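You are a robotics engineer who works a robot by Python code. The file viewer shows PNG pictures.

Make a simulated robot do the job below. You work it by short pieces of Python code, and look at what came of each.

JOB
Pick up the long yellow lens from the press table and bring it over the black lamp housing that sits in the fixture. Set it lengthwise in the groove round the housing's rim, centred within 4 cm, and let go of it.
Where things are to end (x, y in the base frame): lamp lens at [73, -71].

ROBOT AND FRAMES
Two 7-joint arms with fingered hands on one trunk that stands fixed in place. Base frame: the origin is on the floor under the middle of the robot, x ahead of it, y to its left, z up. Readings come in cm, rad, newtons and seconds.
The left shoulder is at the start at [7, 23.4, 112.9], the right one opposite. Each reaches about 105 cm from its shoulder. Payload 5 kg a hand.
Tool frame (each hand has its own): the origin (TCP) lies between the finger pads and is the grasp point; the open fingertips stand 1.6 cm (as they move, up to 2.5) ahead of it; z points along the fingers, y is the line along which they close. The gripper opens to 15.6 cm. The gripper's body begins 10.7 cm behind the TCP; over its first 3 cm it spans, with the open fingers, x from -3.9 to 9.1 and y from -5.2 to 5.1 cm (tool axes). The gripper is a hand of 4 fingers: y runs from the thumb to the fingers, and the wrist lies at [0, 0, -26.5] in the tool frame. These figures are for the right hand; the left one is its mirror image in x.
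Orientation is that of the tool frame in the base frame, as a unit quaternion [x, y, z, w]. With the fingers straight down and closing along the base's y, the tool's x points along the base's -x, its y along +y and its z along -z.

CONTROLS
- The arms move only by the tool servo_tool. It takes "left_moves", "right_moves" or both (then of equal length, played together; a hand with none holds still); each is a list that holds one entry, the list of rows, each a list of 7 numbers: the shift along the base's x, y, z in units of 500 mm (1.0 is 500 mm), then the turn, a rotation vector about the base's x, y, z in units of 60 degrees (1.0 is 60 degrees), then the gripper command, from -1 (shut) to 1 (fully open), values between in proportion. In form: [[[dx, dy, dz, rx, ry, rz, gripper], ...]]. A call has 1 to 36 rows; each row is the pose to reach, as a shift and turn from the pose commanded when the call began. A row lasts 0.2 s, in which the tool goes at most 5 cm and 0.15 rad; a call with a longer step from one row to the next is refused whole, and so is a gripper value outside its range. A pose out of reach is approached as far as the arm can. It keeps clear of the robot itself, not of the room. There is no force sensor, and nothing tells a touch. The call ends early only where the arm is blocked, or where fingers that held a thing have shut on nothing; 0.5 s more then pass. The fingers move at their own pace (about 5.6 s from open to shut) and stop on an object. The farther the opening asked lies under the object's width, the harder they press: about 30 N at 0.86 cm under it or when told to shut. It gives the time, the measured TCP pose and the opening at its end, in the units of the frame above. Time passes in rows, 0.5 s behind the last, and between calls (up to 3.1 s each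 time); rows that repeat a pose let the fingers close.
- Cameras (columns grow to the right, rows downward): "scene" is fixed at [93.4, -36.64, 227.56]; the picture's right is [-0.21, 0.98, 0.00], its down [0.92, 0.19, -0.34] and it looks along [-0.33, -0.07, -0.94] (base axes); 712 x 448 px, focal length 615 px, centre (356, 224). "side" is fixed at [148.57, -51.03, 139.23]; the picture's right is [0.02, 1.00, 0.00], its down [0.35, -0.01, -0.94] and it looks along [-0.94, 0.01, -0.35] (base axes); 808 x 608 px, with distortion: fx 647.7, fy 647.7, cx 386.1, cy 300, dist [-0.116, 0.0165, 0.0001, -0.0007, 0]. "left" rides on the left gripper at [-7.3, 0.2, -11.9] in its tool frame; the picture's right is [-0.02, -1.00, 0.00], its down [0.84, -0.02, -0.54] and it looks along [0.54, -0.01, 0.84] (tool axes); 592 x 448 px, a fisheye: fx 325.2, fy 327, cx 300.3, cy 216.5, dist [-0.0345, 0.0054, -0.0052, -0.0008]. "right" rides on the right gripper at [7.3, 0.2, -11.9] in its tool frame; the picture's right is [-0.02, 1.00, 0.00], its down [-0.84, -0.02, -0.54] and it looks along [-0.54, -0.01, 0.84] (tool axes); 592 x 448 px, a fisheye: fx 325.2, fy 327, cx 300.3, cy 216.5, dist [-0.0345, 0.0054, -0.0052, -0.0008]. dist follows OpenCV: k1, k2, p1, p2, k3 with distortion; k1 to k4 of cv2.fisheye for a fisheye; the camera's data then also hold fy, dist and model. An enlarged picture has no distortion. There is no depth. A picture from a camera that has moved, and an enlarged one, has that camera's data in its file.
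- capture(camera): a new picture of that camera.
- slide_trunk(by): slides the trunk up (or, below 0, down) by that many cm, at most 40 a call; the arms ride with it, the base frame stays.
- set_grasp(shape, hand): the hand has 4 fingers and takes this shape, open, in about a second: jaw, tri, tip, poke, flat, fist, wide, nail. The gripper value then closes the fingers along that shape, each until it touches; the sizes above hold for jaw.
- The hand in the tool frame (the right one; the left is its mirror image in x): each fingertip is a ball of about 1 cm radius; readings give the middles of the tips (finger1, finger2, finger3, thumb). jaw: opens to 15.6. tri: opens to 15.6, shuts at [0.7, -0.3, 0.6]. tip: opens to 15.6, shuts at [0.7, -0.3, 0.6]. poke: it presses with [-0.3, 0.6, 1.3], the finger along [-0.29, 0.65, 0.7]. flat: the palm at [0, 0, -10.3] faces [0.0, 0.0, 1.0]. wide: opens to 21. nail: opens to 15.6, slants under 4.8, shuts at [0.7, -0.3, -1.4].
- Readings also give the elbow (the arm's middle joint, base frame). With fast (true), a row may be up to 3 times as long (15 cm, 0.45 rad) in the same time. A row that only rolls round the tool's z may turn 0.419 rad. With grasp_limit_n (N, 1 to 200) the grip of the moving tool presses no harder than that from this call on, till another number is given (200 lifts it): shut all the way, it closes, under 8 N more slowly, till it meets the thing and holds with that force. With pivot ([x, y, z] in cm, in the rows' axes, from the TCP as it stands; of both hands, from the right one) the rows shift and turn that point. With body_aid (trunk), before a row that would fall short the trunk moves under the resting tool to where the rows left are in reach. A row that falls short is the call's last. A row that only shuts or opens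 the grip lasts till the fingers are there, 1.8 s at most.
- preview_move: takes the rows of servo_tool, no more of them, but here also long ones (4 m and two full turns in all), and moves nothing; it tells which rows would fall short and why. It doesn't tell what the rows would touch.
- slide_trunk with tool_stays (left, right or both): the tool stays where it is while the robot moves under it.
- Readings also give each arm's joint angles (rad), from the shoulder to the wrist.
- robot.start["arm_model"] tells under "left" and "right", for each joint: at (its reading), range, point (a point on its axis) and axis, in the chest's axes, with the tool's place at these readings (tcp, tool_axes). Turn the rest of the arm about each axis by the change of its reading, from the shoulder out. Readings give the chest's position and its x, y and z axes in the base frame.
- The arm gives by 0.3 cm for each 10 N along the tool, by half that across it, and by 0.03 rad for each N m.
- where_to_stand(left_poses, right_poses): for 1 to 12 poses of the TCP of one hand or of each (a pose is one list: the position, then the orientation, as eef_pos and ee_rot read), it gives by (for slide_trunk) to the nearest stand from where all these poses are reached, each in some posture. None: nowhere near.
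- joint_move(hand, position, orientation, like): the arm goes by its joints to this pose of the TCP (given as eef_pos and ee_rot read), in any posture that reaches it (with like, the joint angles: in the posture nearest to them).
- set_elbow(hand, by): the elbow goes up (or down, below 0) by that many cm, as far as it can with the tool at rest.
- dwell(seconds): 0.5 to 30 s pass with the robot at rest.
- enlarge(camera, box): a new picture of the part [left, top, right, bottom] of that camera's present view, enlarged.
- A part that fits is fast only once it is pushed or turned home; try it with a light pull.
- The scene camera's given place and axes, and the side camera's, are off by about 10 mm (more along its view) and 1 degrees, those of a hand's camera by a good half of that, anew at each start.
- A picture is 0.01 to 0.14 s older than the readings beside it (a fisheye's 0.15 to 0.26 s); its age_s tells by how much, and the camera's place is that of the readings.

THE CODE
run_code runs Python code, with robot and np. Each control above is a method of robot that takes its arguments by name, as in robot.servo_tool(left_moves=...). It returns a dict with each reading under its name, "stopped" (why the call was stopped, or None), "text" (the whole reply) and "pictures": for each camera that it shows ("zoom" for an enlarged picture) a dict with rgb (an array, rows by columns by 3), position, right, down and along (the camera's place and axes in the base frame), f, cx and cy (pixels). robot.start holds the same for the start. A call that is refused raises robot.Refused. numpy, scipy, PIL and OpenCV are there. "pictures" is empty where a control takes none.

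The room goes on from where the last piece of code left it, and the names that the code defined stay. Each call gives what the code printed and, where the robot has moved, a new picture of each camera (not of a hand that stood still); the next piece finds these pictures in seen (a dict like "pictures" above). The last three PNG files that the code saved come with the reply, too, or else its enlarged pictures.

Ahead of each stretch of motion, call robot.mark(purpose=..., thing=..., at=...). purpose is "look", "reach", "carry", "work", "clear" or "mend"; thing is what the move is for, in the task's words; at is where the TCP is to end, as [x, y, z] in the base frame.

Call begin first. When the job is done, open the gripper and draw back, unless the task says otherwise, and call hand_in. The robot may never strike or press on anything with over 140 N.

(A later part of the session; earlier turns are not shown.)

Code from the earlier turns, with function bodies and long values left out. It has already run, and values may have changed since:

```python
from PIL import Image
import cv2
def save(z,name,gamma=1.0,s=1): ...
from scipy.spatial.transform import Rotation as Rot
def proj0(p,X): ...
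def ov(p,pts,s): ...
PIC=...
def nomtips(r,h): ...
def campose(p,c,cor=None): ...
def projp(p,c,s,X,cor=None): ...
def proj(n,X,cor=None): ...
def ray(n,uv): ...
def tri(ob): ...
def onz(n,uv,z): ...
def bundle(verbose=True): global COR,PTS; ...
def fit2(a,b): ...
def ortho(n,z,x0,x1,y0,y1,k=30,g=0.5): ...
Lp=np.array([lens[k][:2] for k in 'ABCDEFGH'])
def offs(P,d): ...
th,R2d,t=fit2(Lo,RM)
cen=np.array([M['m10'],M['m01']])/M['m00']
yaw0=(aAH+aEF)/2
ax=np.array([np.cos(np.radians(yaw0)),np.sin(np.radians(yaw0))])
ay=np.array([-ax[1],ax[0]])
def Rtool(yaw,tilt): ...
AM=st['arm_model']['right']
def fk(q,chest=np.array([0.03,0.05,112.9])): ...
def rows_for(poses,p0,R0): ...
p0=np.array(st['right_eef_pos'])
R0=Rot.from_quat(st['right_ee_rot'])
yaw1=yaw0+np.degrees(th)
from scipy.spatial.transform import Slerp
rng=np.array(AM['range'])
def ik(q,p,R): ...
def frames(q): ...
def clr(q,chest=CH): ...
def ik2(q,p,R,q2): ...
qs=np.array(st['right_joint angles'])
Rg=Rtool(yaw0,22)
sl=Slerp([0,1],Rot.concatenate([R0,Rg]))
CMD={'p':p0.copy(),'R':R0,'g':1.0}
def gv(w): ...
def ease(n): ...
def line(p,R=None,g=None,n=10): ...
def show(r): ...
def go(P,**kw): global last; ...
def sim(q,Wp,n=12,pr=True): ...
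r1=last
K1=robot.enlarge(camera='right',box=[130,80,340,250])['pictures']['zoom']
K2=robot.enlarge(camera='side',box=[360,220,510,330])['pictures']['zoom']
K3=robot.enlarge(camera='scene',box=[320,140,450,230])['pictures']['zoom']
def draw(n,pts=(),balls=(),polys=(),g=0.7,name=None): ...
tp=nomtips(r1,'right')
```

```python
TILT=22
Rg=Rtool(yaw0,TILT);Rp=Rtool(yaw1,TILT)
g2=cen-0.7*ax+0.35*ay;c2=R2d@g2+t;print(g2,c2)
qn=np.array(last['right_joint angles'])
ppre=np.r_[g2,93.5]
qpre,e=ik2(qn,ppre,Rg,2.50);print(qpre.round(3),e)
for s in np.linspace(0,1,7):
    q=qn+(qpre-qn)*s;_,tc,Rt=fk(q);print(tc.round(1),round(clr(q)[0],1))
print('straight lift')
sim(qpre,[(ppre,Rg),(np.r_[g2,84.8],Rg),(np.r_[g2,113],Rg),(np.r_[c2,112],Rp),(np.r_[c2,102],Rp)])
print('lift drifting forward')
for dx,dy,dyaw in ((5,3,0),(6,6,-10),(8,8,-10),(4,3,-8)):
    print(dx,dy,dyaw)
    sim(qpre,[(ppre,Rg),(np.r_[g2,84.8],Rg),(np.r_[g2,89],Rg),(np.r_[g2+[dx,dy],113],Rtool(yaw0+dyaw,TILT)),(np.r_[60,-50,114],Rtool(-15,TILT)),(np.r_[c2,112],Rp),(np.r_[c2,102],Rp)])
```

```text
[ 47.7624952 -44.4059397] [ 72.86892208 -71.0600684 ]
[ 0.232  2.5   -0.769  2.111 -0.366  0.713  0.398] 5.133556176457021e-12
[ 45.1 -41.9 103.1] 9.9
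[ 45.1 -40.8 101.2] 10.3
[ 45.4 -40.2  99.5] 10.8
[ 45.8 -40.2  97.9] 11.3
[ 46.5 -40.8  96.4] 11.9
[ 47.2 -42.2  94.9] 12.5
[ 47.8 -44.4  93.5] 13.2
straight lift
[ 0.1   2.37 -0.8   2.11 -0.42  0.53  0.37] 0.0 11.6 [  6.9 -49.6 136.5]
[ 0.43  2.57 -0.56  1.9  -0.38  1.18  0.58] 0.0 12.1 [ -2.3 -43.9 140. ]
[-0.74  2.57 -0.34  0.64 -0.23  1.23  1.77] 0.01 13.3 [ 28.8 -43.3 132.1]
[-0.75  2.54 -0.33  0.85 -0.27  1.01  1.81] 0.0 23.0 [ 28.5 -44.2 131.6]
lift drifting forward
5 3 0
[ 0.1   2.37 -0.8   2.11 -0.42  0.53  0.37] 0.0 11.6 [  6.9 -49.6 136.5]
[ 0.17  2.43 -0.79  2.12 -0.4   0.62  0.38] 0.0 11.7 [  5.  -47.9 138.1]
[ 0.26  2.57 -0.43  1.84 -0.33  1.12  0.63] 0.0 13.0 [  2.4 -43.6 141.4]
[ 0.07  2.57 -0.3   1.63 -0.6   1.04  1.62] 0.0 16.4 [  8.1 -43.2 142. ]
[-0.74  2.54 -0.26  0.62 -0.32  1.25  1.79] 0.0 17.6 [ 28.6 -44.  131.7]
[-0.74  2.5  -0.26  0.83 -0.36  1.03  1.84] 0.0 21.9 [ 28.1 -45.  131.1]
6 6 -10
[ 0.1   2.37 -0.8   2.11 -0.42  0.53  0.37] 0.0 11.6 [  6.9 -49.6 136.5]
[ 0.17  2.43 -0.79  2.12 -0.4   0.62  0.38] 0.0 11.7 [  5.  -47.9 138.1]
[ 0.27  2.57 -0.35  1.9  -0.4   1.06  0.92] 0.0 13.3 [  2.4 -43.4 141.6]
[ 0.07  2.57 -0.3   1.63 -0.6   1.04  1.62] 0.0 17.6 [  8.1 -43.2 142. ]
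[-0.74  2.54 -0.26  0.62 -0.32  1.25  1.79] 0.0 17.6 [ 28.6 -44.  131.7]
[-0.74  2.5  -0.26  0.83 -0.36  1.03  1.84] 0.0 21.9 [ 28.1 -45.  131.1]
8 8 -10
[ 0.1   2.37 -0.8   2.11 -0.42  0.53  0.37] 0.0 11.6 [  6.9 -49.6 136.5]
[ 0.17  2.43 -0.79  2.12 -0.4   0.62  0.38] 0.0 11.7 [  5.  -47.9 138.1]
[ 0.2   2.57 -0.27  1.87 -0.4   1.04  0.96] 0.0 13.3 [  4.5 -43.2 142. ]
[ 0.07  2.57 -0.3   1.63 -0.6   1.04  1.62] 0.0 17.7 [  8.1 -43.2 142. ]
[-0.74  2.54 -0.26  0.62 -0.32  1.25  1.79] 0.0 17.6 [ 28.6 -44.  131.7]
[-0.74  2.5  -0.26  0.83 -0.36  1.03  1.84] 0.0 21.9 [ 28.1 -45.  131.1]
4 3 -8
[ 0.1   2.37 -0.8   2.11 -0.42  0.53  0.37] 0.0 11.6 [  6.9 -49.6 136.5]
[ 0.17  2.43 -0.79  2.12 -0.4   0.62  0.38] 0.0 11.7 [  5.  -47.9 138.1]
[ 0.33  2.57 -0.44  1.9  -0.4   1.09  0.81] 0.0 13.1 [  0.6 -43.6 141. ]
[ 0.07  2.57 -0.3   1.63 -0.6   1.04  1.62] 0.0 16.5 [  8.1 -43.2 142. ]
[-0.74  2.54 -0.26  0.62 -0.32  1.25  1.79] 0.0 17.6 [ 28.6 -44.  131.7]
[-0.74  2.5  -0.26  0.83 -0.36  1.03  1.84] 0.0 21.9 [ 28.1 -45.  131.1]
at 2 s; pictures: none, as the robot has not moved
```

```python
ppre=np.r_[g2,94.5]
qpre,e=ik2(qn,ppre,Rg,2.49)
robot.mark(purpose='reach',thing='lamp lens',at=[float(g2[0]),float(g2[1]),84.8])
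r=robot.joint_move(hand='right',position=[float(v) for v in ppre],orientation=[float(v) for v in Rg.as_quat()],like=[float(v) for v in qpre])
last=r;show(r);CMD.update(p=ppre.copy(),R=Rg);print(Rg.as_quat(),qpre)
```

```text
stopped None
time_s 4.4
right_eef_pos [47.76, -44.46, 94.5]
right_ee_rot [-0.309, 0.932, 0.061, 0.18]
right_width 12.96
right_shape jaw
right_fingertips [[2.16, 7.47, 0.58], [-2.24, 7.52, 0.66], [-2.23, -7.49, 0.63], [2.14, -7.55, 0.64]]
right_joint angles [0.319, 2.424, -0.757, 2.082, -0.515, 0.785, 0.529]
right_elbow [1.78, -48.07, 137.26]
chest position [0.03, 0.04, 112.87]
post clearance 11.902922344371724
[-0.31114034  0.93101215  0.06047956  0.18097043] [ 0.26391264  2.49       -0.76246433  2.10140807 -0.40108479  0.7452913
  0.43468667]
at 4 s; pictures: scene, right, side
```

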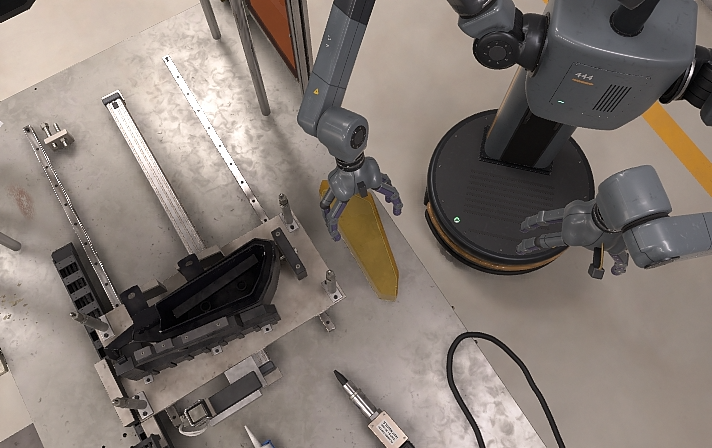

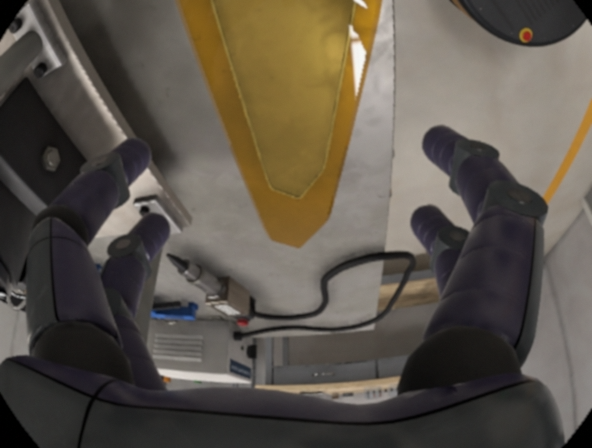

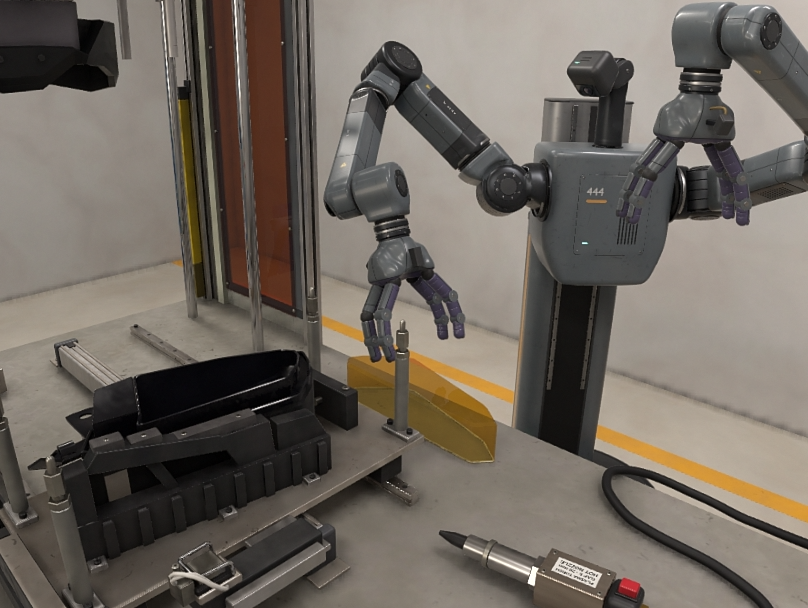

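```python
print('tab hole',tri({'H3':(478,157),'H4':(545,415)}),'tab corner',tri({'H3':(360,150),'H4':(387,431)}))
print('nest corner',tri({'H1':(805,708),'H2':(970,562)}),tri({'H1':(1110,610),'H2':(1248,560)}))
# groove floor: foot of the inner wall
print('floor iE',tri({'H1':(1030,540),'H2':(1175,485)}), tri({'H1':(1030,540),'R2':(510,795)}))
sim(np.array(last['right_joint angles']),[(ppre,Rg),(np.r_[g2,84.8],Rg)])
tp=np.r_[c2,101.5]+Rp.apply([[2.2,5.9,.6],[-2.2,5.4,.6],[-2.2,-5.4,.6],[2.2,-5.9,.6],[2.2,7.3,.6],[-2.2,7.3,.6],[-2.2,-7.3,.6],[2.2,-7.3,.6]])
print(tp.round(1))
draw('H5',[],tp,g=.5);draw('H2',[],tp,g=.5)
```

```text
tab hole [ 77.38557849 -88.54978131  96.91813611] tab corner [ 77.80386291 -91.09620799  96.85409691]
nest corner [ 77.32650605 -67.26309532  98.12294277] [ 72.70780593 -60.73587082  95.53796196]
floor iE [ 71.66208603 -62.86646563  97.30364638] [ 71.54435336 -63.09932788  96.68192112]
[ 0.19  2.29 -0.81  2.08 -0.6   0.59  0.51] 0.0 10.2 [  5.3 -51.3 134.3]
[[ 76.  -65.7 100.1]
 [ 78.4 -69.1 101.8]
 [ 70.4 -76.4 101.8]
 [ 67.3 -73.7 100.1]
 [ 77.  -64.8 100.1]
 [ 79.8 -67.8 101.8]
 [ 69.  -77.7 101.8]
 [ 66.3 -74.6 100.1]]
at 4 s; pictures: H5.png, H2.png
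```

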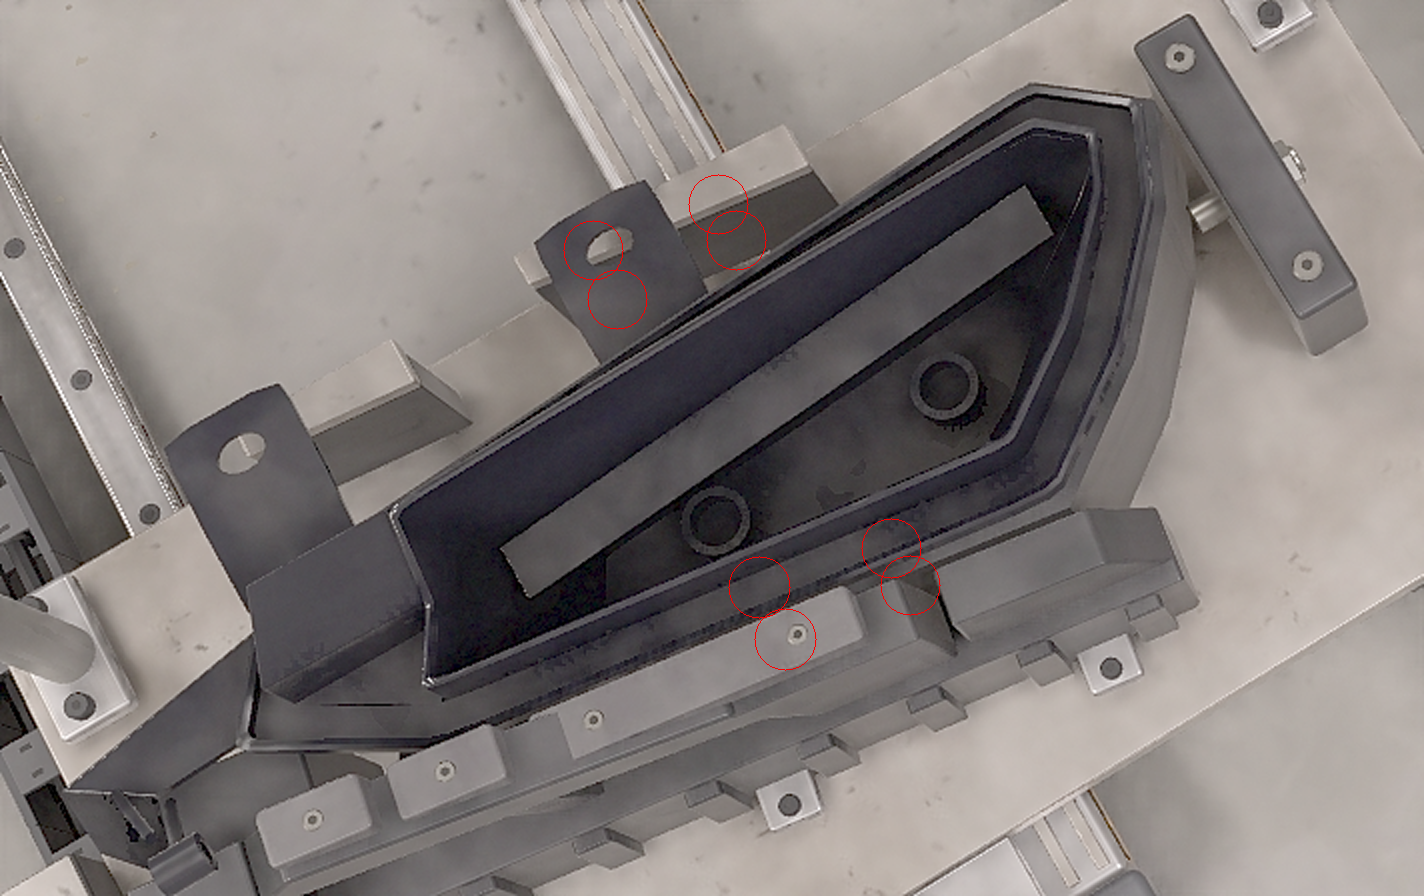

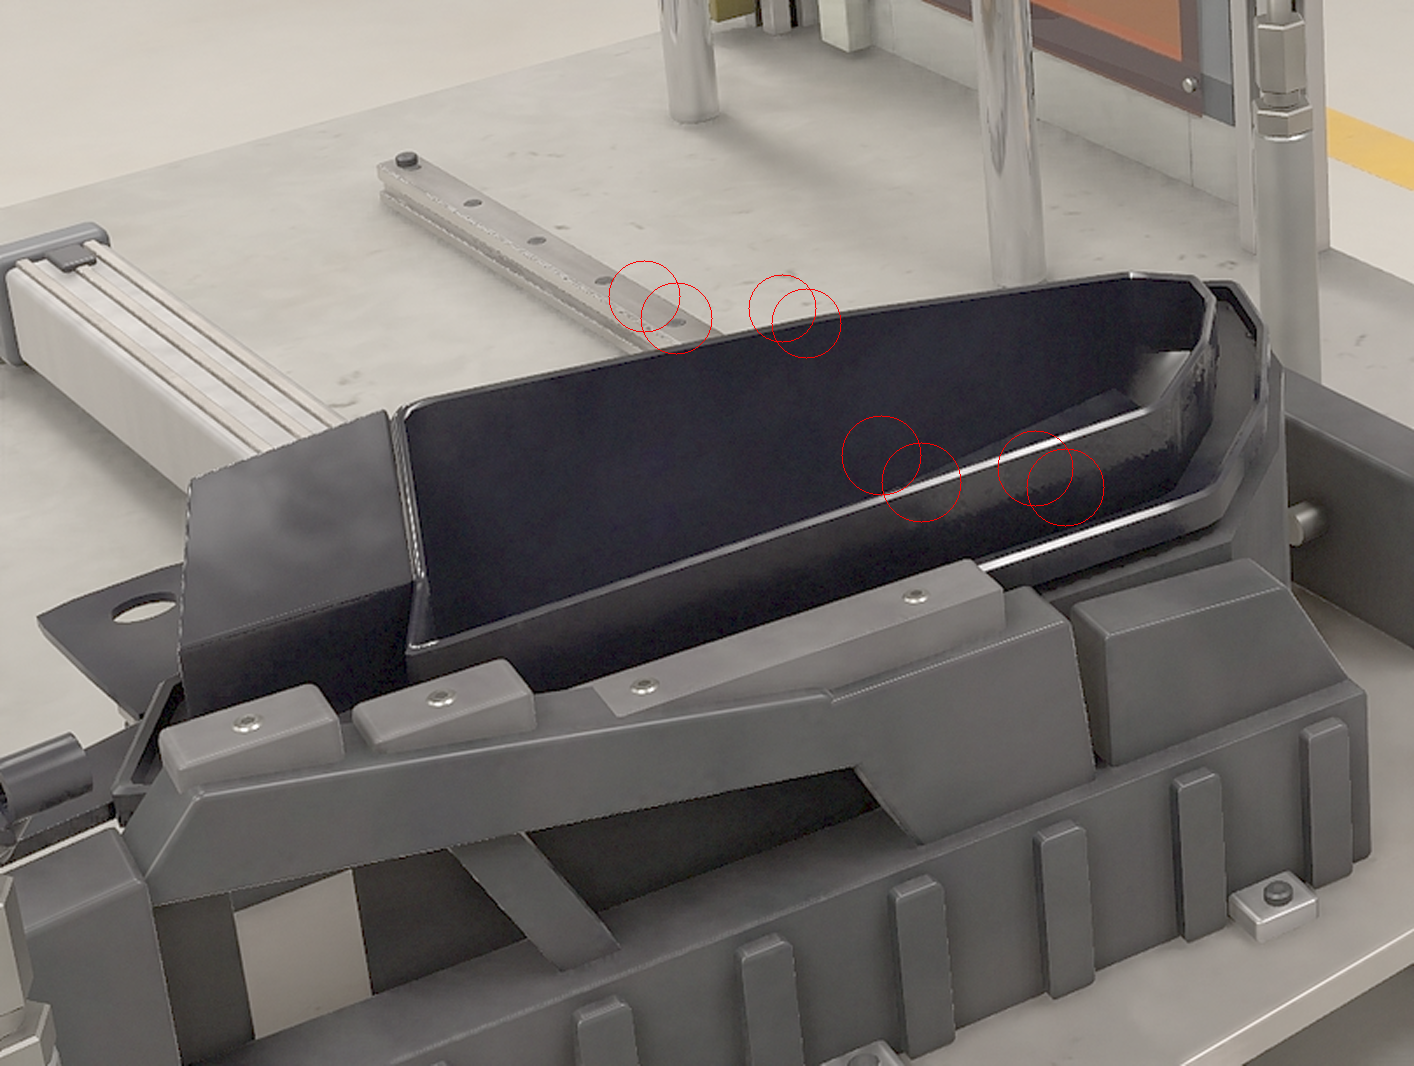

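```python
pg=np.r_[g2,84.7]
robot.mark(purpose='reach',thing='lamp lens',at=[float(v) for v in pg])
P=line(pg,Rg,gv(12.4),n=7)+[(pg,Rg,-1)]
r=go(P,grasp_limit_n=22);rg=r
```

```text
stopped None
time_s 7.9
right_eef_pos [47.86, -44.51, 84.79]
right_ee_rot [-0.309, 0.932, 0.061, 0.18]
right_width 8.96
right_shape jaw
right_fingertips [[2.25, 5.47, 0.54], [-2.25, 5.05, 0.55], [-2.21, -5.32, 0.49], [2.19, -5.82, 0.57]]
right_joint angles [0.243, 2.236, -0.817, 2.063, -0.703, 0.63, 0.593]
right_elbow [4.24, -52.52, 132.76]
chest position [0.04, 0.04, 112.91]
post clearance 9.40865991176646
at 8 s; pictures: scene, right, side
```

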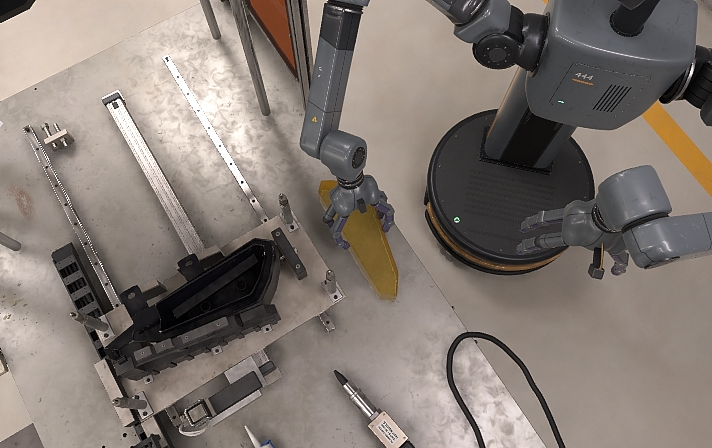

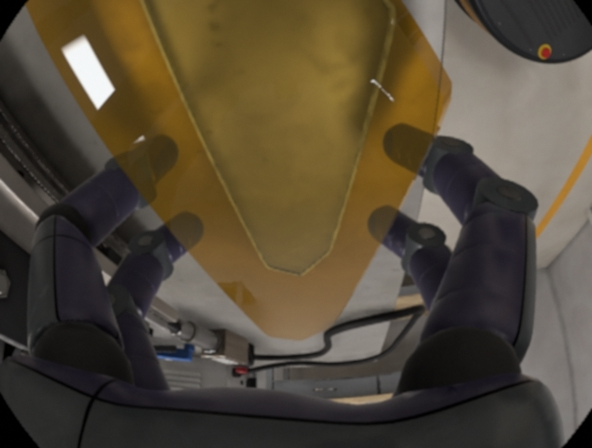

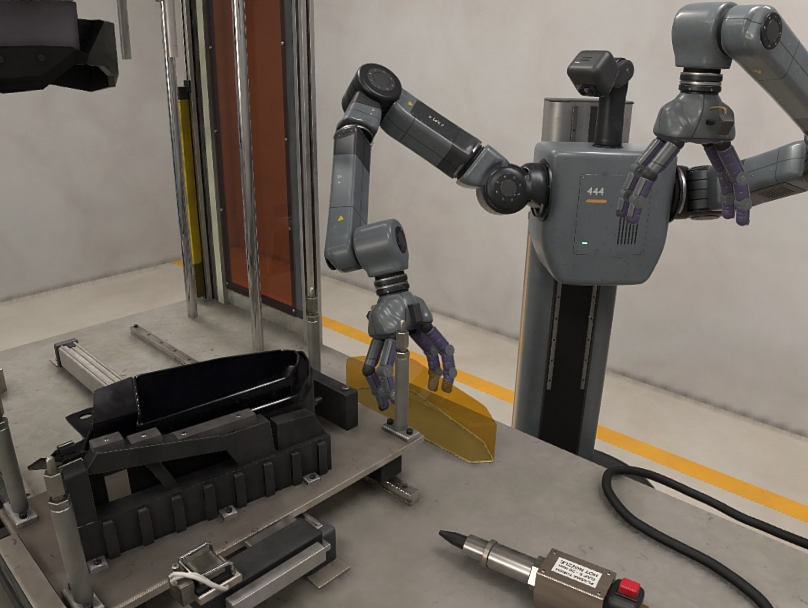

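```python
def zoom(n,cam,box,s):
    p=robot.enlarge(camera=cam,box=box)['pictures']['zoom'];PIC[n]=(p,cam,s);return p
LB=np.c_[Lp,np.full(8,80.2)];LT=np.c_[offs(Lp,0.08),np.full(8,86.8)]
zoom('M1','scene',[300,172,420,308],2);zoom('M2','side',[320,320,520,480],1.5);zoom('M3','right',[200,180,400,360],2)
for n in ('M1','M2','M3'): draw(n,polys=[(LB,(255,0,0)),(LT,(0,0,255))])
from scipy.interpolate import PchipInterpolator, CubicSpline
KP=np.array([[*g2,84.7,yaw0],[g2[0]+.2,g2[1]+.4,90,yaw0],[g2[0]+2,g2[1]+4,101,yaw0-1],[g2[0]+5,g2[1]+5,112,yaw0-9],[56,-42.5,116,10],[62,-51,116,-17],[69,-63,114,-39],[*c2,111,yaw1]])
def path(KP,n):
    d=np.r_[0,np.cumsum(np.hypot(np.linalg.norm(np.diff(KP[:,:3],axis=0),axis=1),0.4*np.diff(KP[:,3])))]
    cs=PchipInterpolator(d/d[-1],KP)
    v=np.minimum(1,np.minimum(np.arange(1,n+1),np.arange(n,0,-1))/6.);s=np.cumsum(v)/v.sum()
    return cs(np.minimum(s,1))
PP=path(KP,30)
q=np.array(last['right_joint angles'])
for k in PP:
    R=Rtool(k[3],TILT);q,e=ik(q,k[:3],R)
    B=(R*Rg.inv()).apply(LB-pg)+k[:3]
    print(k.round(1),'q2',q[1].round(2),'post',round(clr(q)[0],1),'bottom',round(B[0,2],1),[round(-cv2.pointPolygonTest(B[:,:2].astype(np.float32),tuple(x[:2]),True),1) for x in (PTS['p1top'],PTS['p2top'],np.array([55.3,-14.]))],round(e,2))
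Pc=[(k[:3],Rtool(k[3],TILT),-1) for k in PP]
print(robot.preview_move(right_moves=[rows_for(Pc+[(np.r_[c2,101],Rp,-1)],CMD['p'],CMD['R'])])['text'])
```

```text
[ 47.8 -44.4  85.2  37. ] q2 2.24 post 9.5 bottom 80.7 [10.1, 9.4, 19.8] 0.0
[ 47.8 -44.4  86.3  37. ] q2 2.26 post 9.7 bottom 81.8 [10.1, 9.5, 19.7] 0.0
[ 47.9 -44.2  87.9  37. ] q2 2.28 post 10.0 bottom 83.4 [10.2, 9.5, 19.6] 0.0
[ 48. -44.  90.  37.] q2 2.31 post 10.5 bottom 85.5 [10.3, 9.6, 19.4] 0.0
[ 48.2 -43.4  92.6  36.9] q2 2.34 post 11.2 bottom 88.1 [10.6, 9.9, 18.9] 0.0
[ 48.7 -42.2  95.6  36.7] q2 2.38 post 12.2 bottom 91.1 [11.2, 10.4, 17.8] 0.0
[ 49.2 -41.   98.5  36.3] q2 2.41 post 13.3 bottom 94.0 [11.7, 10.8, 16.8] 0.0
[ 49.9 -40.3 101.5  35.9] q2 2.43 post 14.2 bottom 97.0 [12.0, 10.9, 16.3] 0.0
[ 50.6 -39.9 104.7  34.6] q2 2.46 post 15.0 bottom 100.2 [12.1, 10.6, 16.4] 0.0
[ 51.4 -39.6 108.   32.5] q2 2.5 post 15.9 bottom 103.5 [12.4, 10.1, 16.8] 0.0
[ 52.3 -39.4 110.8  29.7] q2 2.54 post 16.9 bottom 106.3 [12.7, 9.5, 17.6] 0.0
[ 53.2 -39.5 112.8  26.1] q2 2.57 post 17.8 bottom 108.3 [13.0, 8.6, 18.8] 0.0
[ 54.3 -40.5 114.7  20.1] q2 2.57 post 17.9 bottom 110.2 [13.0, 6.6, 21.0] 0.0
[ 55.4 -41.8 115.8  13.1] q2 2.57 post 18.0 bottom 111.3 [12.8, 4.1, 23.2] 0.0
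[ 56.6 -43.2 116.    6.9] q2 2.57 post 18.0 bottom 111.5 [12.2, 1.7, 24.8] 0.0
[ 57.9 -44.8 116.    0.8] q2 2.57 post 18.0 bottom 111.5 [11.5, -0.7, 26.0] 0.0
[ 59.1 -46.7 116.   -5.1] q2 2.57 post 18.0 bottom 111.5 [10.5, -3.3, 27.0] 0.0
[ 60.5 -48.6 116.  -10.9] q2 2.57 post 18.0 bottom 111.5 [9.5, -2.4, 28.2] 0.0
[ 61.8 -50.7 116.  -16.1] q2 2.57 post 18.1 bottom 111.5 [8.4, -0.7, 29.7] 0.0
[ 63.1 -52.7 115.9 -21. ] q2 2.57 post 18.2 bottom 111.4 [7.5, 0.6, 31.5] 0.0
[ 64.5 -55.  115.7 -25.7] q2 2.57 post 18.4 bottom 111.2 [6.6, 1.7, 33.6] 0.0
[ 65.8 -57.3 115.3 -30.1] q2 2.57 post 18.7 bottom 110.8 [5.9, 2.5, 35.9] 0.0
[ 67.2 -59.7 114.8 -34.1] q2 2.57 post 19.2 bottom 110.3 [5.3, 3.6, 38.1] 0.0
[ 68.5 -62.1 114.2 -37.8] q2 2.56 post 19.8 bottom 109.7 [5.3, 5.9, 40.3] 0.0
[ 69.8 -64.6 113.6 -41. ] q2 2.55 post 20.4 bottom 109.1 [6.1, 8.1, 42.6] 0.0
[ 70.9 -66.7 112.8 -43.5] q2 2.54 post 20.9 bottom 108.3 [7.0, 9.9, 44.6] 0.0
[ 71.7 -68.4 112.1 -45.3] q2 2.53 post 21.4 bottom 107.6 [7.8, 11.5, 46.1] 0.0
[ 72.3 -69.7 111.6 -46.5] q2 2.52 post 21.9 bottom 107.1 [8.6, 12.8, 47.2] 0.0
[ 72.7 -70.6 111.2 -47.3] q2 2.52 post 22.2 bottom 106.7 [9.1, 13.6, 48.0] 0.0
[ 72.9 -71.1 111.  -47.7] q2 2.51 post 22.3 bottom 106.5 [9.4, 14.0, 48.4] 0.0
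every row is in reach
right fingertips at the last pose, as now bent (base frame): [[75.6, -66.1, 99.6], [78.1, -69.4, 101.3], [70.5, -76.3, 101.3], [67.4, -73.6, 99.6]]
at 8 s; pictures: scene, side, M1.png, M2.png, M3.png
```

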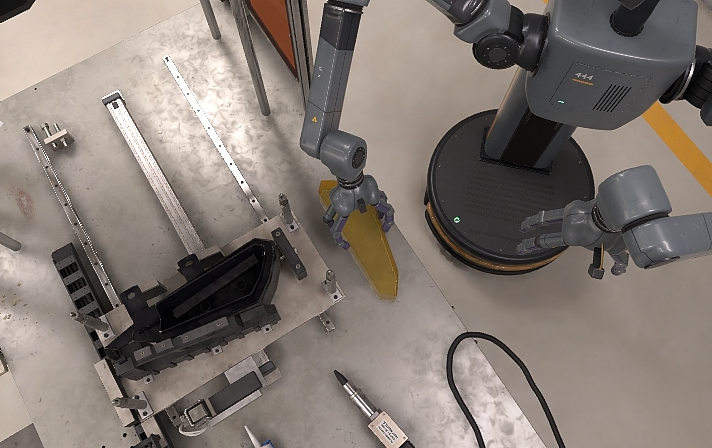

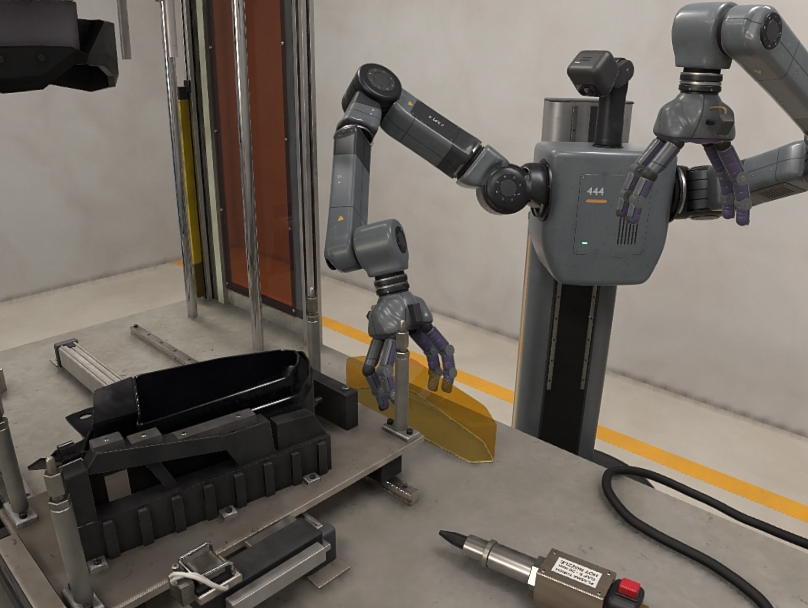

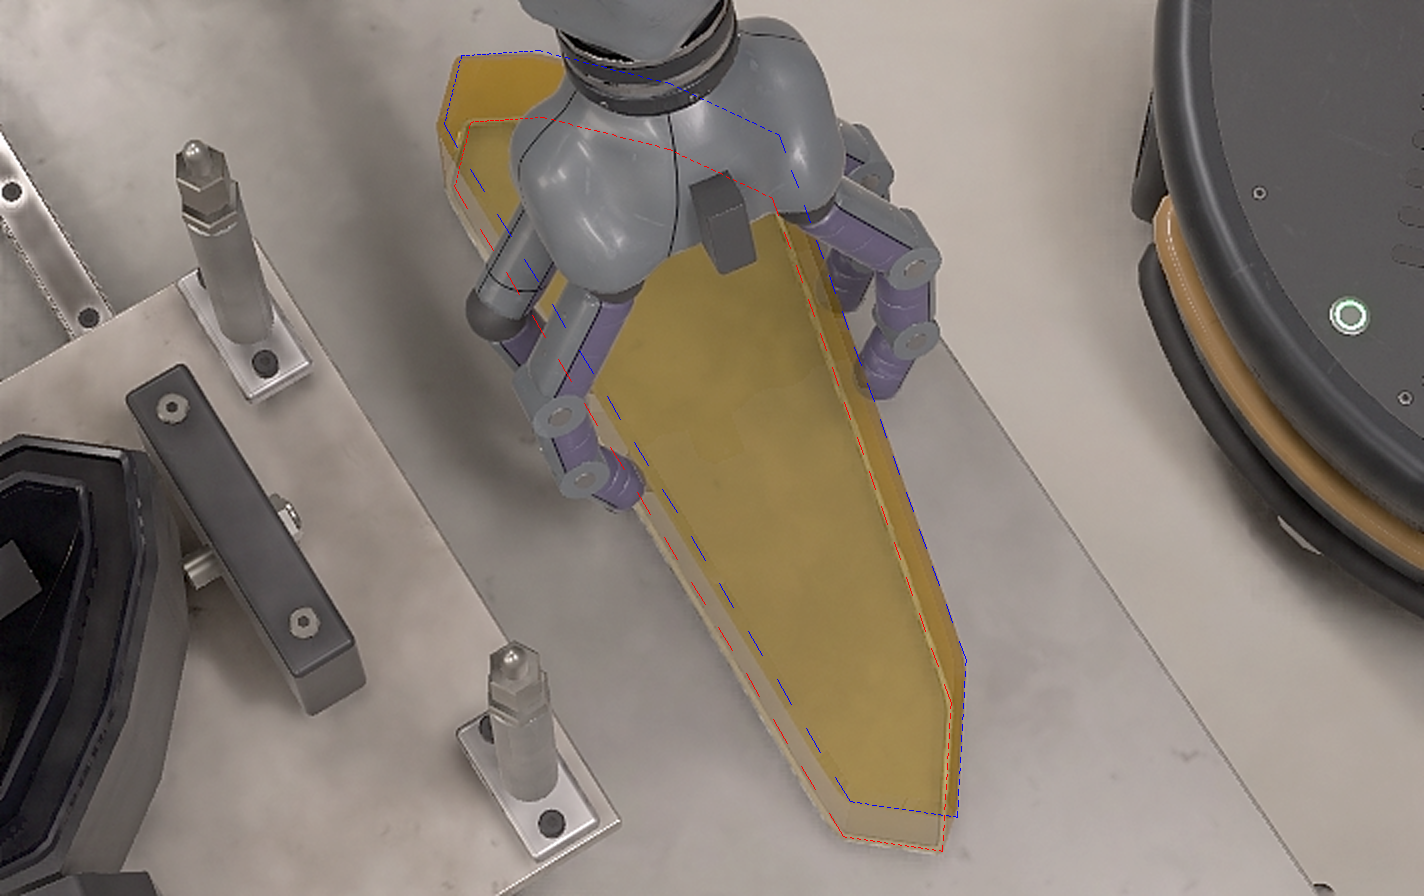

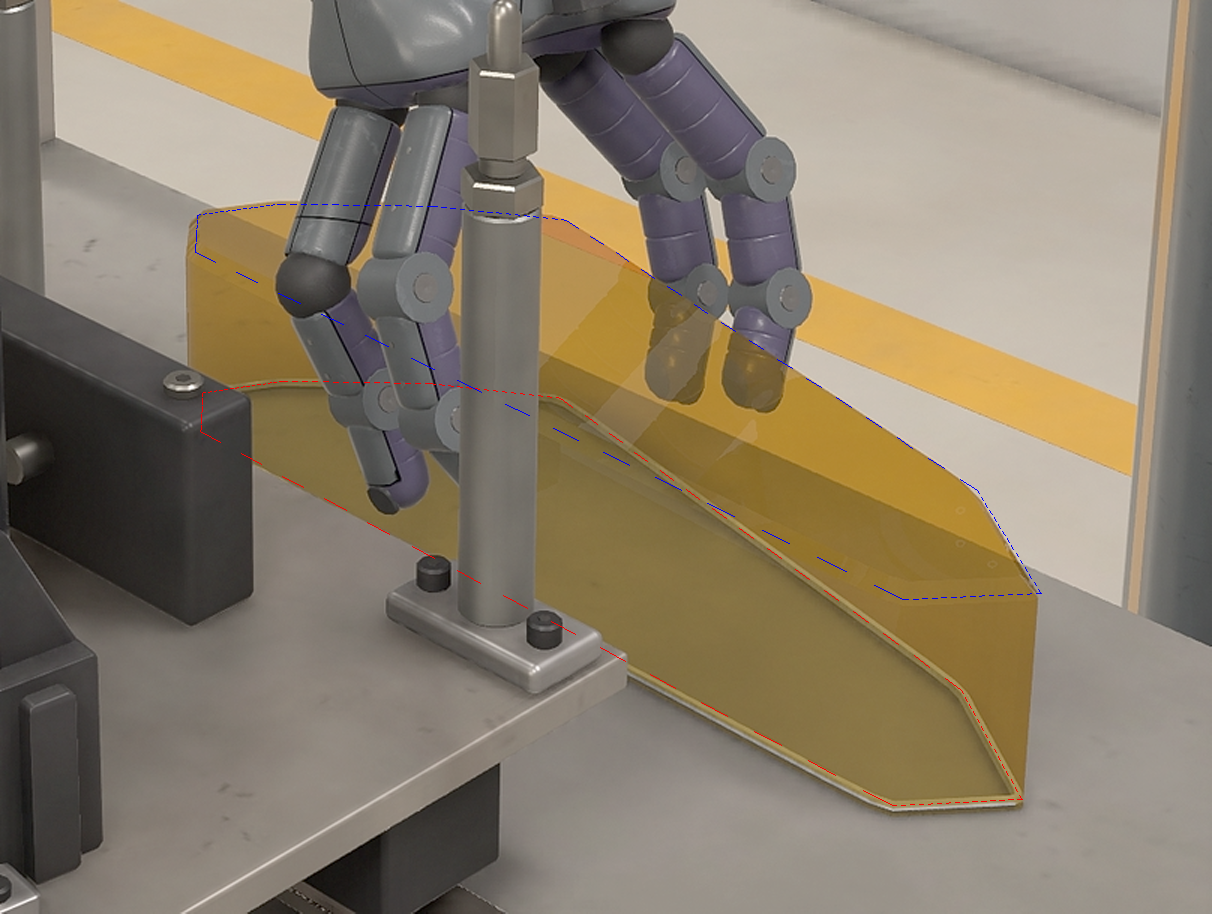

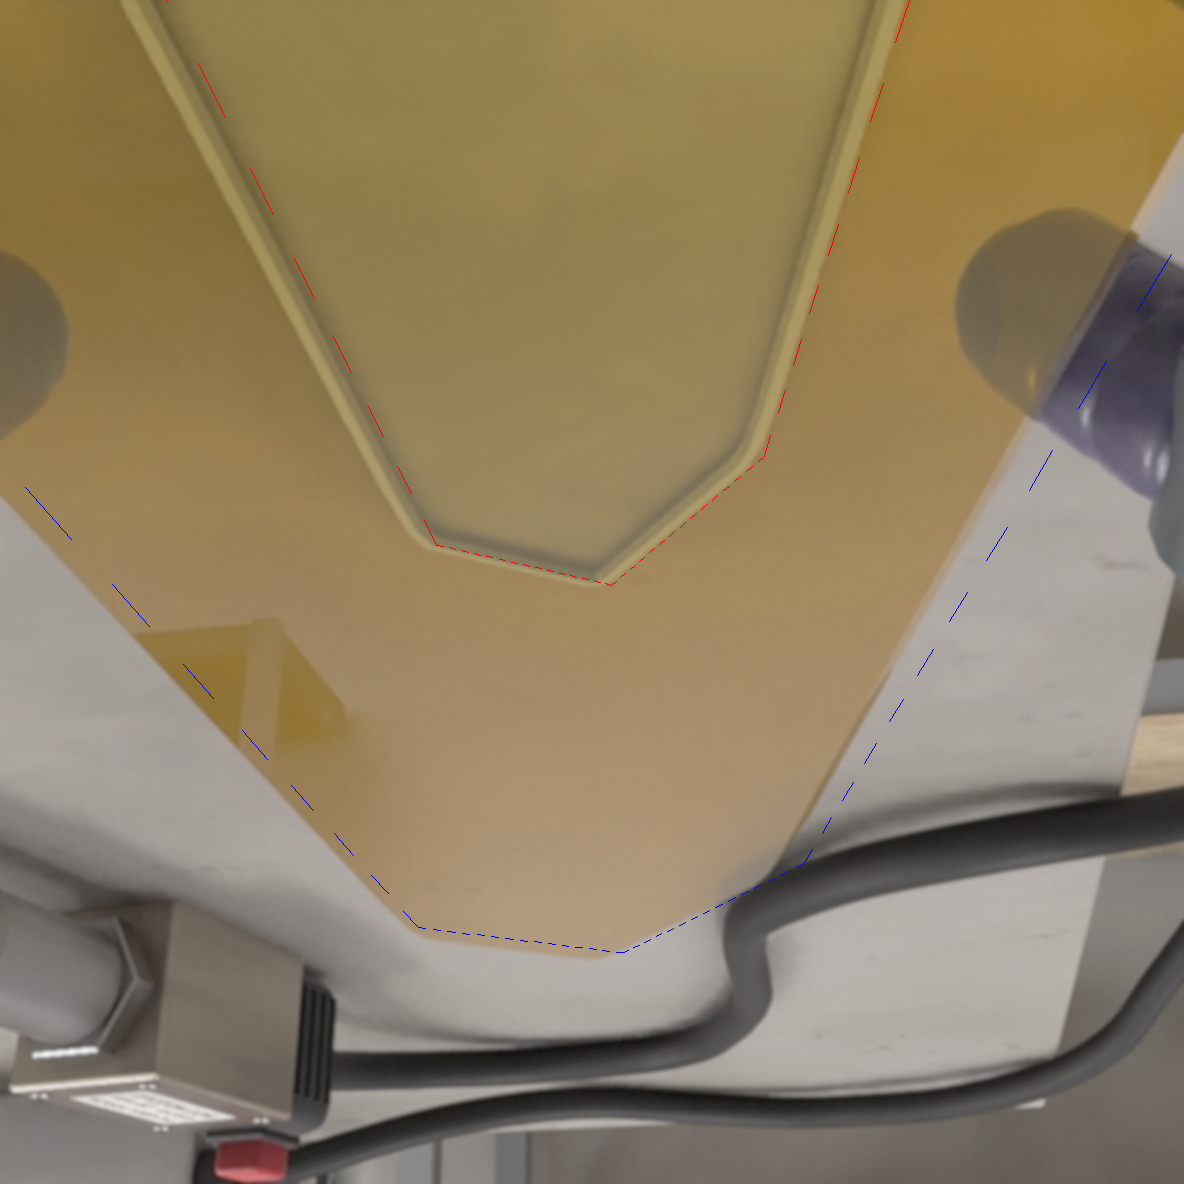

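```python
robot.mark(purpose='carry',thing='lamp lens',at=[float(c2[0]),float(c2[1]),101.4])
PP=path(KP[:4],14)
r=go([(k[:3],Rtool(k[3],TILT),-1) for k in PP])
zoom('M4','right',[200,180,400,360],2)
a=np.hstack([PIC['M3'][0]['rgb'],PIC['M4'][0]['rgb']]);Image.fromarray(a).save('cmp.png')
```

```text
stopped None
time_s 11.2
right_eef_pos [52.81, -39.42, 112.11]
right_ee_rot [-0.239, 0.952, 0.045, 0.185]
right_width 8.9
right_shape jaw
right_fingertips [[2.25, 5.47, 0.54], [-2.25, 5.05, 0.55], [-2.18, -5.21, 0.6], [2.22, -5.76, 0.64]]
right_joint angles [0.361, 2.309, -0.283, 1.876, -0.695, 1.178, 1.084]
right_elbow [1.67, -49.8, 135.19]
chest position [-0.04, -0.07, 112.84]
post clearance 13.370366102141222
at 11 s; pictures: scene, right, side, cmp.png
```

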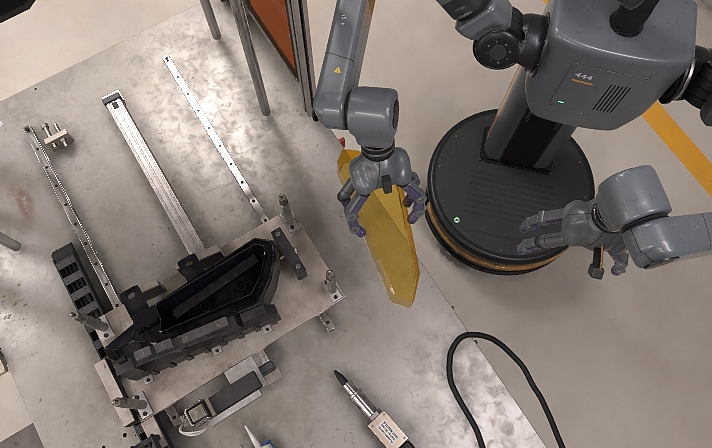

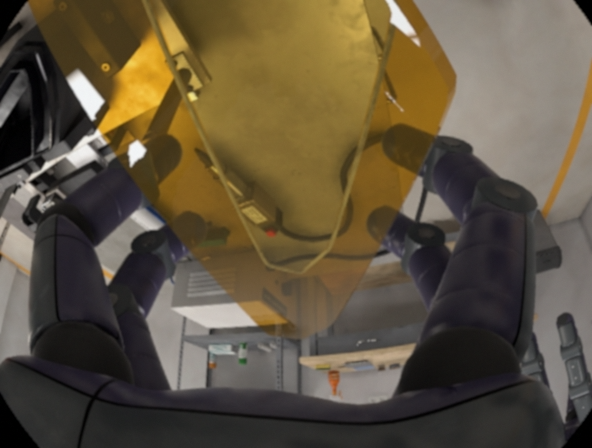

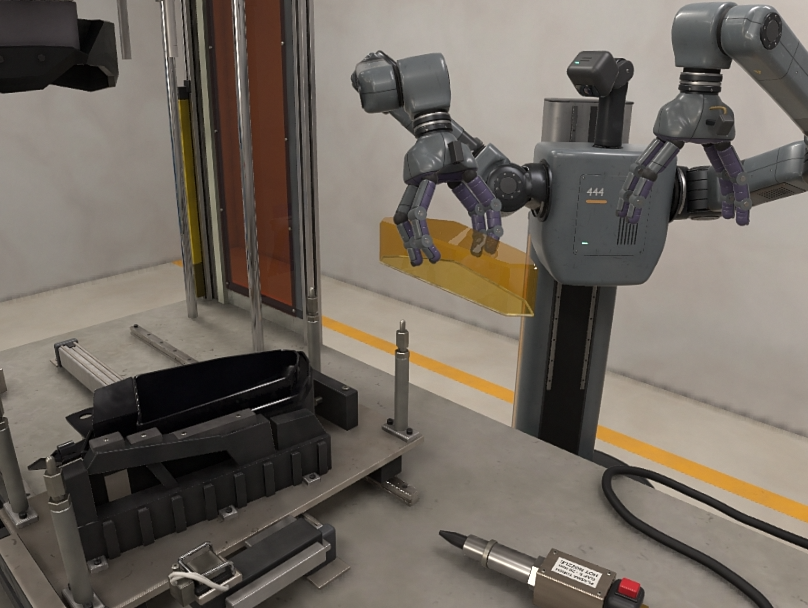

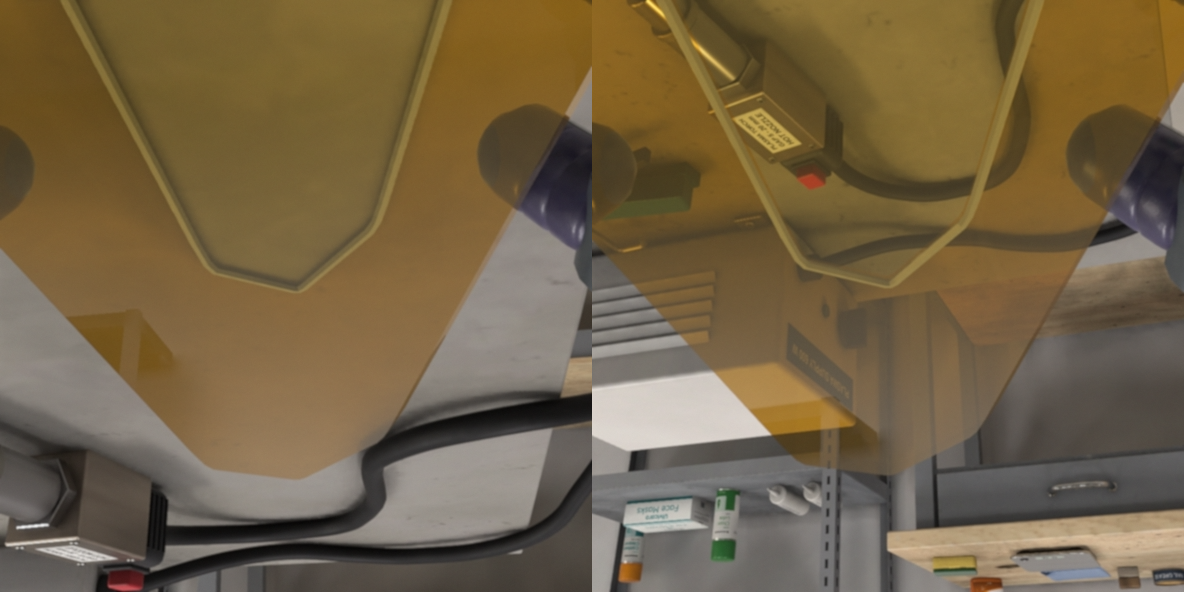

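```python
KP2=np.array([KP[3],[57,-41.5,115,10],[63.5,-50,115,-17],[69.8,-63,113.5,-39],[*c2,111,yaw1]])
PP=path(KP2,20)
for q2 in (2.3,2.15,2.0,1.85):
    q=np.array(last['right_joint angles']);out=[]
    for k in PP[::2]:
        q,e=ik2(q,k[:3],Rtool(k[3],TILT),q2);out.append(float(round(clr(q)[0],1)) if e<.1 else None)
    print(q2,out)
Pc=[(k[:3],Rtool(k[3],TILT),-1) for k in PP]
print(np.abs(np.diff(PP[:,3])).max(),np.linalg.norm(np.diff(PP[:,:3],axis=0),axis=1).max())
print(robot.preview_move(right_moves=[rows_for(Pc+[(np.r_[c2,101],Rp,-1)],CMD['p'],CMD['R'])])['text'])
```

```text
2.3 [13.3, 13.5, 13.6, 13.4, 13.1, 13.0, 13.3, 14.3, 15.6, 16.8]
2.15 [11.1, 11.1, 11.1, 10.8, 10.4, 10.2, 10.4, 11.4, 13.2, None]
2.0 [9.1, 9.1, 8.9, 8.5, 8.0, 7.8, 8.1, None, None, None]
1.85 [7.4, 7.4, 7.0, 6.4, 5.8, None, None, None, None, None]
6.396598443750082 3.0338912197514554
every row is in reach
right fingertips at the last pose, as now bent (base frame): [[75.6, -66.1, 99.6], [78.1, -69.4, 101.3], [70.6, -76.2, 101.3], [67.4, -73.6, 99.6]]
at 11 s; pictures: scene, side
```

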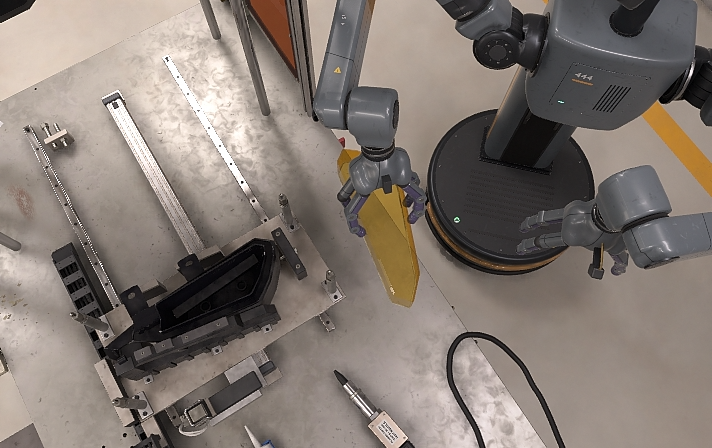

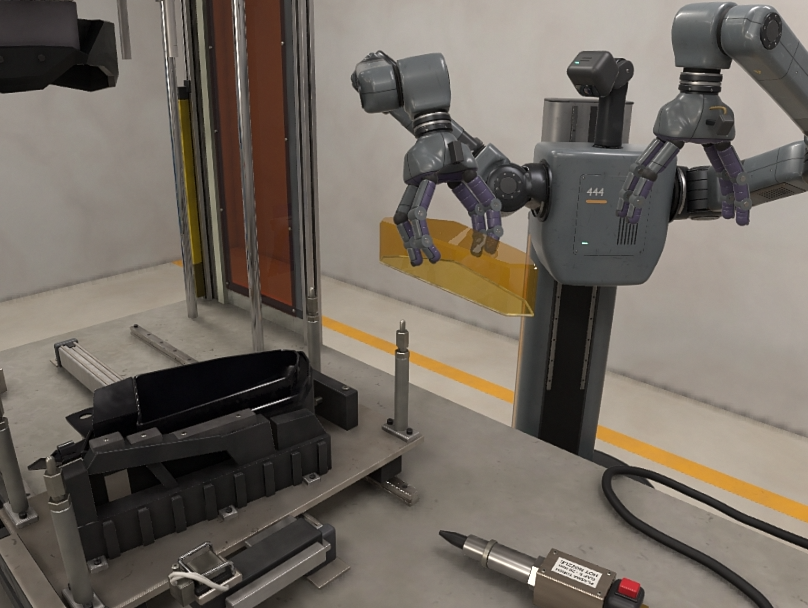

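```python
def jac(q):
    F=frames(q);_,tc,Rt=fk(q,np.zeros(3));J=np.zeros((6,7))
    for i in range(7):
        a=F[i][0]@np.array(AM['axis'][i]);p=F[i][0]@np.array(AM['point'][i])+F[i][1]
        J[:3,i]=np.cross(a,tc-p);J[3:,i]=a
    return J
mid=rng.mean(1);half=(rng[:,1]-rng[:,0])/2
def simp(q,poses,k,pw):
    q=np.array(q,float);out=[]
    for p,R,_ in poses:
        for it in range(4):
            _,tc,Rt=fk(q);e=np.r_[p-tc,(R*Rot.from_matrix(Rt).inv()).as_rotvec()]
            J=jac(q);Jp=np.linalg.pinv(J);u=(q-mid)/half
            q=q+Jp@e*(0.5 if it<2 else 1)-(np.eye(7)-Jp@J)@(k*np.sign(u)*np.abs(u)**pw/half)/4
        out.append(q.copy())
    return np.array(out)
def ln(pa,Ra,pb,Rb,n):
    sl=Slerp([0,1],Rot.concatenate([Ra,Rb]));return [(pa+(np.array(pb)-pa)*s,sl(min(s,1)),0) for s in ease(n)]
D=[(qs,ln(p0,R0,(45,-42,103),Rtool(yaw0*.85,12),10),2.065),
([0.319,2.424,-0.757,2.082,-0.515,0.785,0.529],ln(ppre,Rg,pg,Rg,7),2.236),
(rg['right_joint angles'],[(k[:3],Rtool(k[3],TILT),-1) for k in path(KP[:4],14)],2.309)]
KP3=np.array([KP[3],[61,-40,115,12],[70,-48,115,-14],[73.5,-61,113.5,-37],[*c2,111,yaw1]])
Pc3=[(k[:3],Rtool(k[3],TILT),-1) for k in path(KP3,19)]
for k,pw in ((0,1),(.05,1),(.1,1),(.2,1),(.1,3),(.2,3),(.4,3),(.2,7),(.5,7),(1,7),(1,15),(3,15)):
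    print(k,pw,[round(simp(q,P,k,pw)[-1,1]-y,2) for q,P,y in D],end=' | ')
    for P in (Pc,Pc3):
        Qs=simp(last['right_joint angles'],P,k,pw);print(round(Qs[:,1].min(),2),round(min(clr(q)[0] for q in Qs),1),end=' ; ')
    print()
print(robot.preview_move(right_moves=[rows_for(Pc3+[(np.r_[c2,101],Rp,-1)],CMD['p'],CMD['R'])])['text'])
```

```text
0 1 [np.float64(0.07), np.float64(0.05), np.float64(0.24)] | 2.32 13.6 ; 2.31 13.5 ; 
0.05 1 [np.float64(0.04), np.float64(0.03), np.float64(0.17)] | 2.31 13.5 ; 2.31 13.4 ; 
0.1 1 [np.float64(0.02), np.float64(0.01), np.float64(0.1)] | 2.31 13.4 ; 2.3 13.4 ; 
0.2 1 [np.float64(-0.02), np.float64(-0.03), np.float64(-0.02)] | 2.3 13.2 ; 2.29 13.2 ; 
0.1 3 [np.float64(0.01), np.float64(0.01), np.float64(0.1)] | 2.31 13.4 ; 2.3 13.4 ; 
0.2 3 [np.float64(-0.02), np.float64(-0.02), np.float64(-0.01)] | 2.29 13.2 ; 2.29 13.2 ; 
0.4 3 [np.float64(-0.05), np.float64(-0.08), np.float64(-0.16)] | 2.25 12.7 ; 2.25 12.7 ; 
0.2 7 [np.float64(0.01), np.float64(0.01), np.float64(0.08)] | 2.3 13.4 ; 2.3 13.4 ; 
0.5 7 [np.float64(-0.02), np.float64(-0.03), np.float64(-0.04)] | 2.28 13.1 ; 2.28 13.1 ; 
1 7 [np.float64(-0.03), np.float64(-0.09), np.float64(-0.15)] | 2.24 12.5 ; 2.24 12.5 ; 
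1 15 [np.float64(-0.01), np.float64(0.0), np.float64(0.03)] | 2.3 13.4 ; 2.3 13.3 ; 
3 15 [np.float64(-0.01), np.float64(-0.05), np.float64(-0.06)] | 2.27 13.0 ; 2.27 13.0 ; 
every row is in reach
right fingertips at the last pose, as now bent (base frame): [[75.6, -66.1, 99.6], [78.1, -69.4, 101.3], [70.6, -76.2, 101.3], [67.4, -73.6, 99.6]]
at 11 s; pictures: scene, side
```

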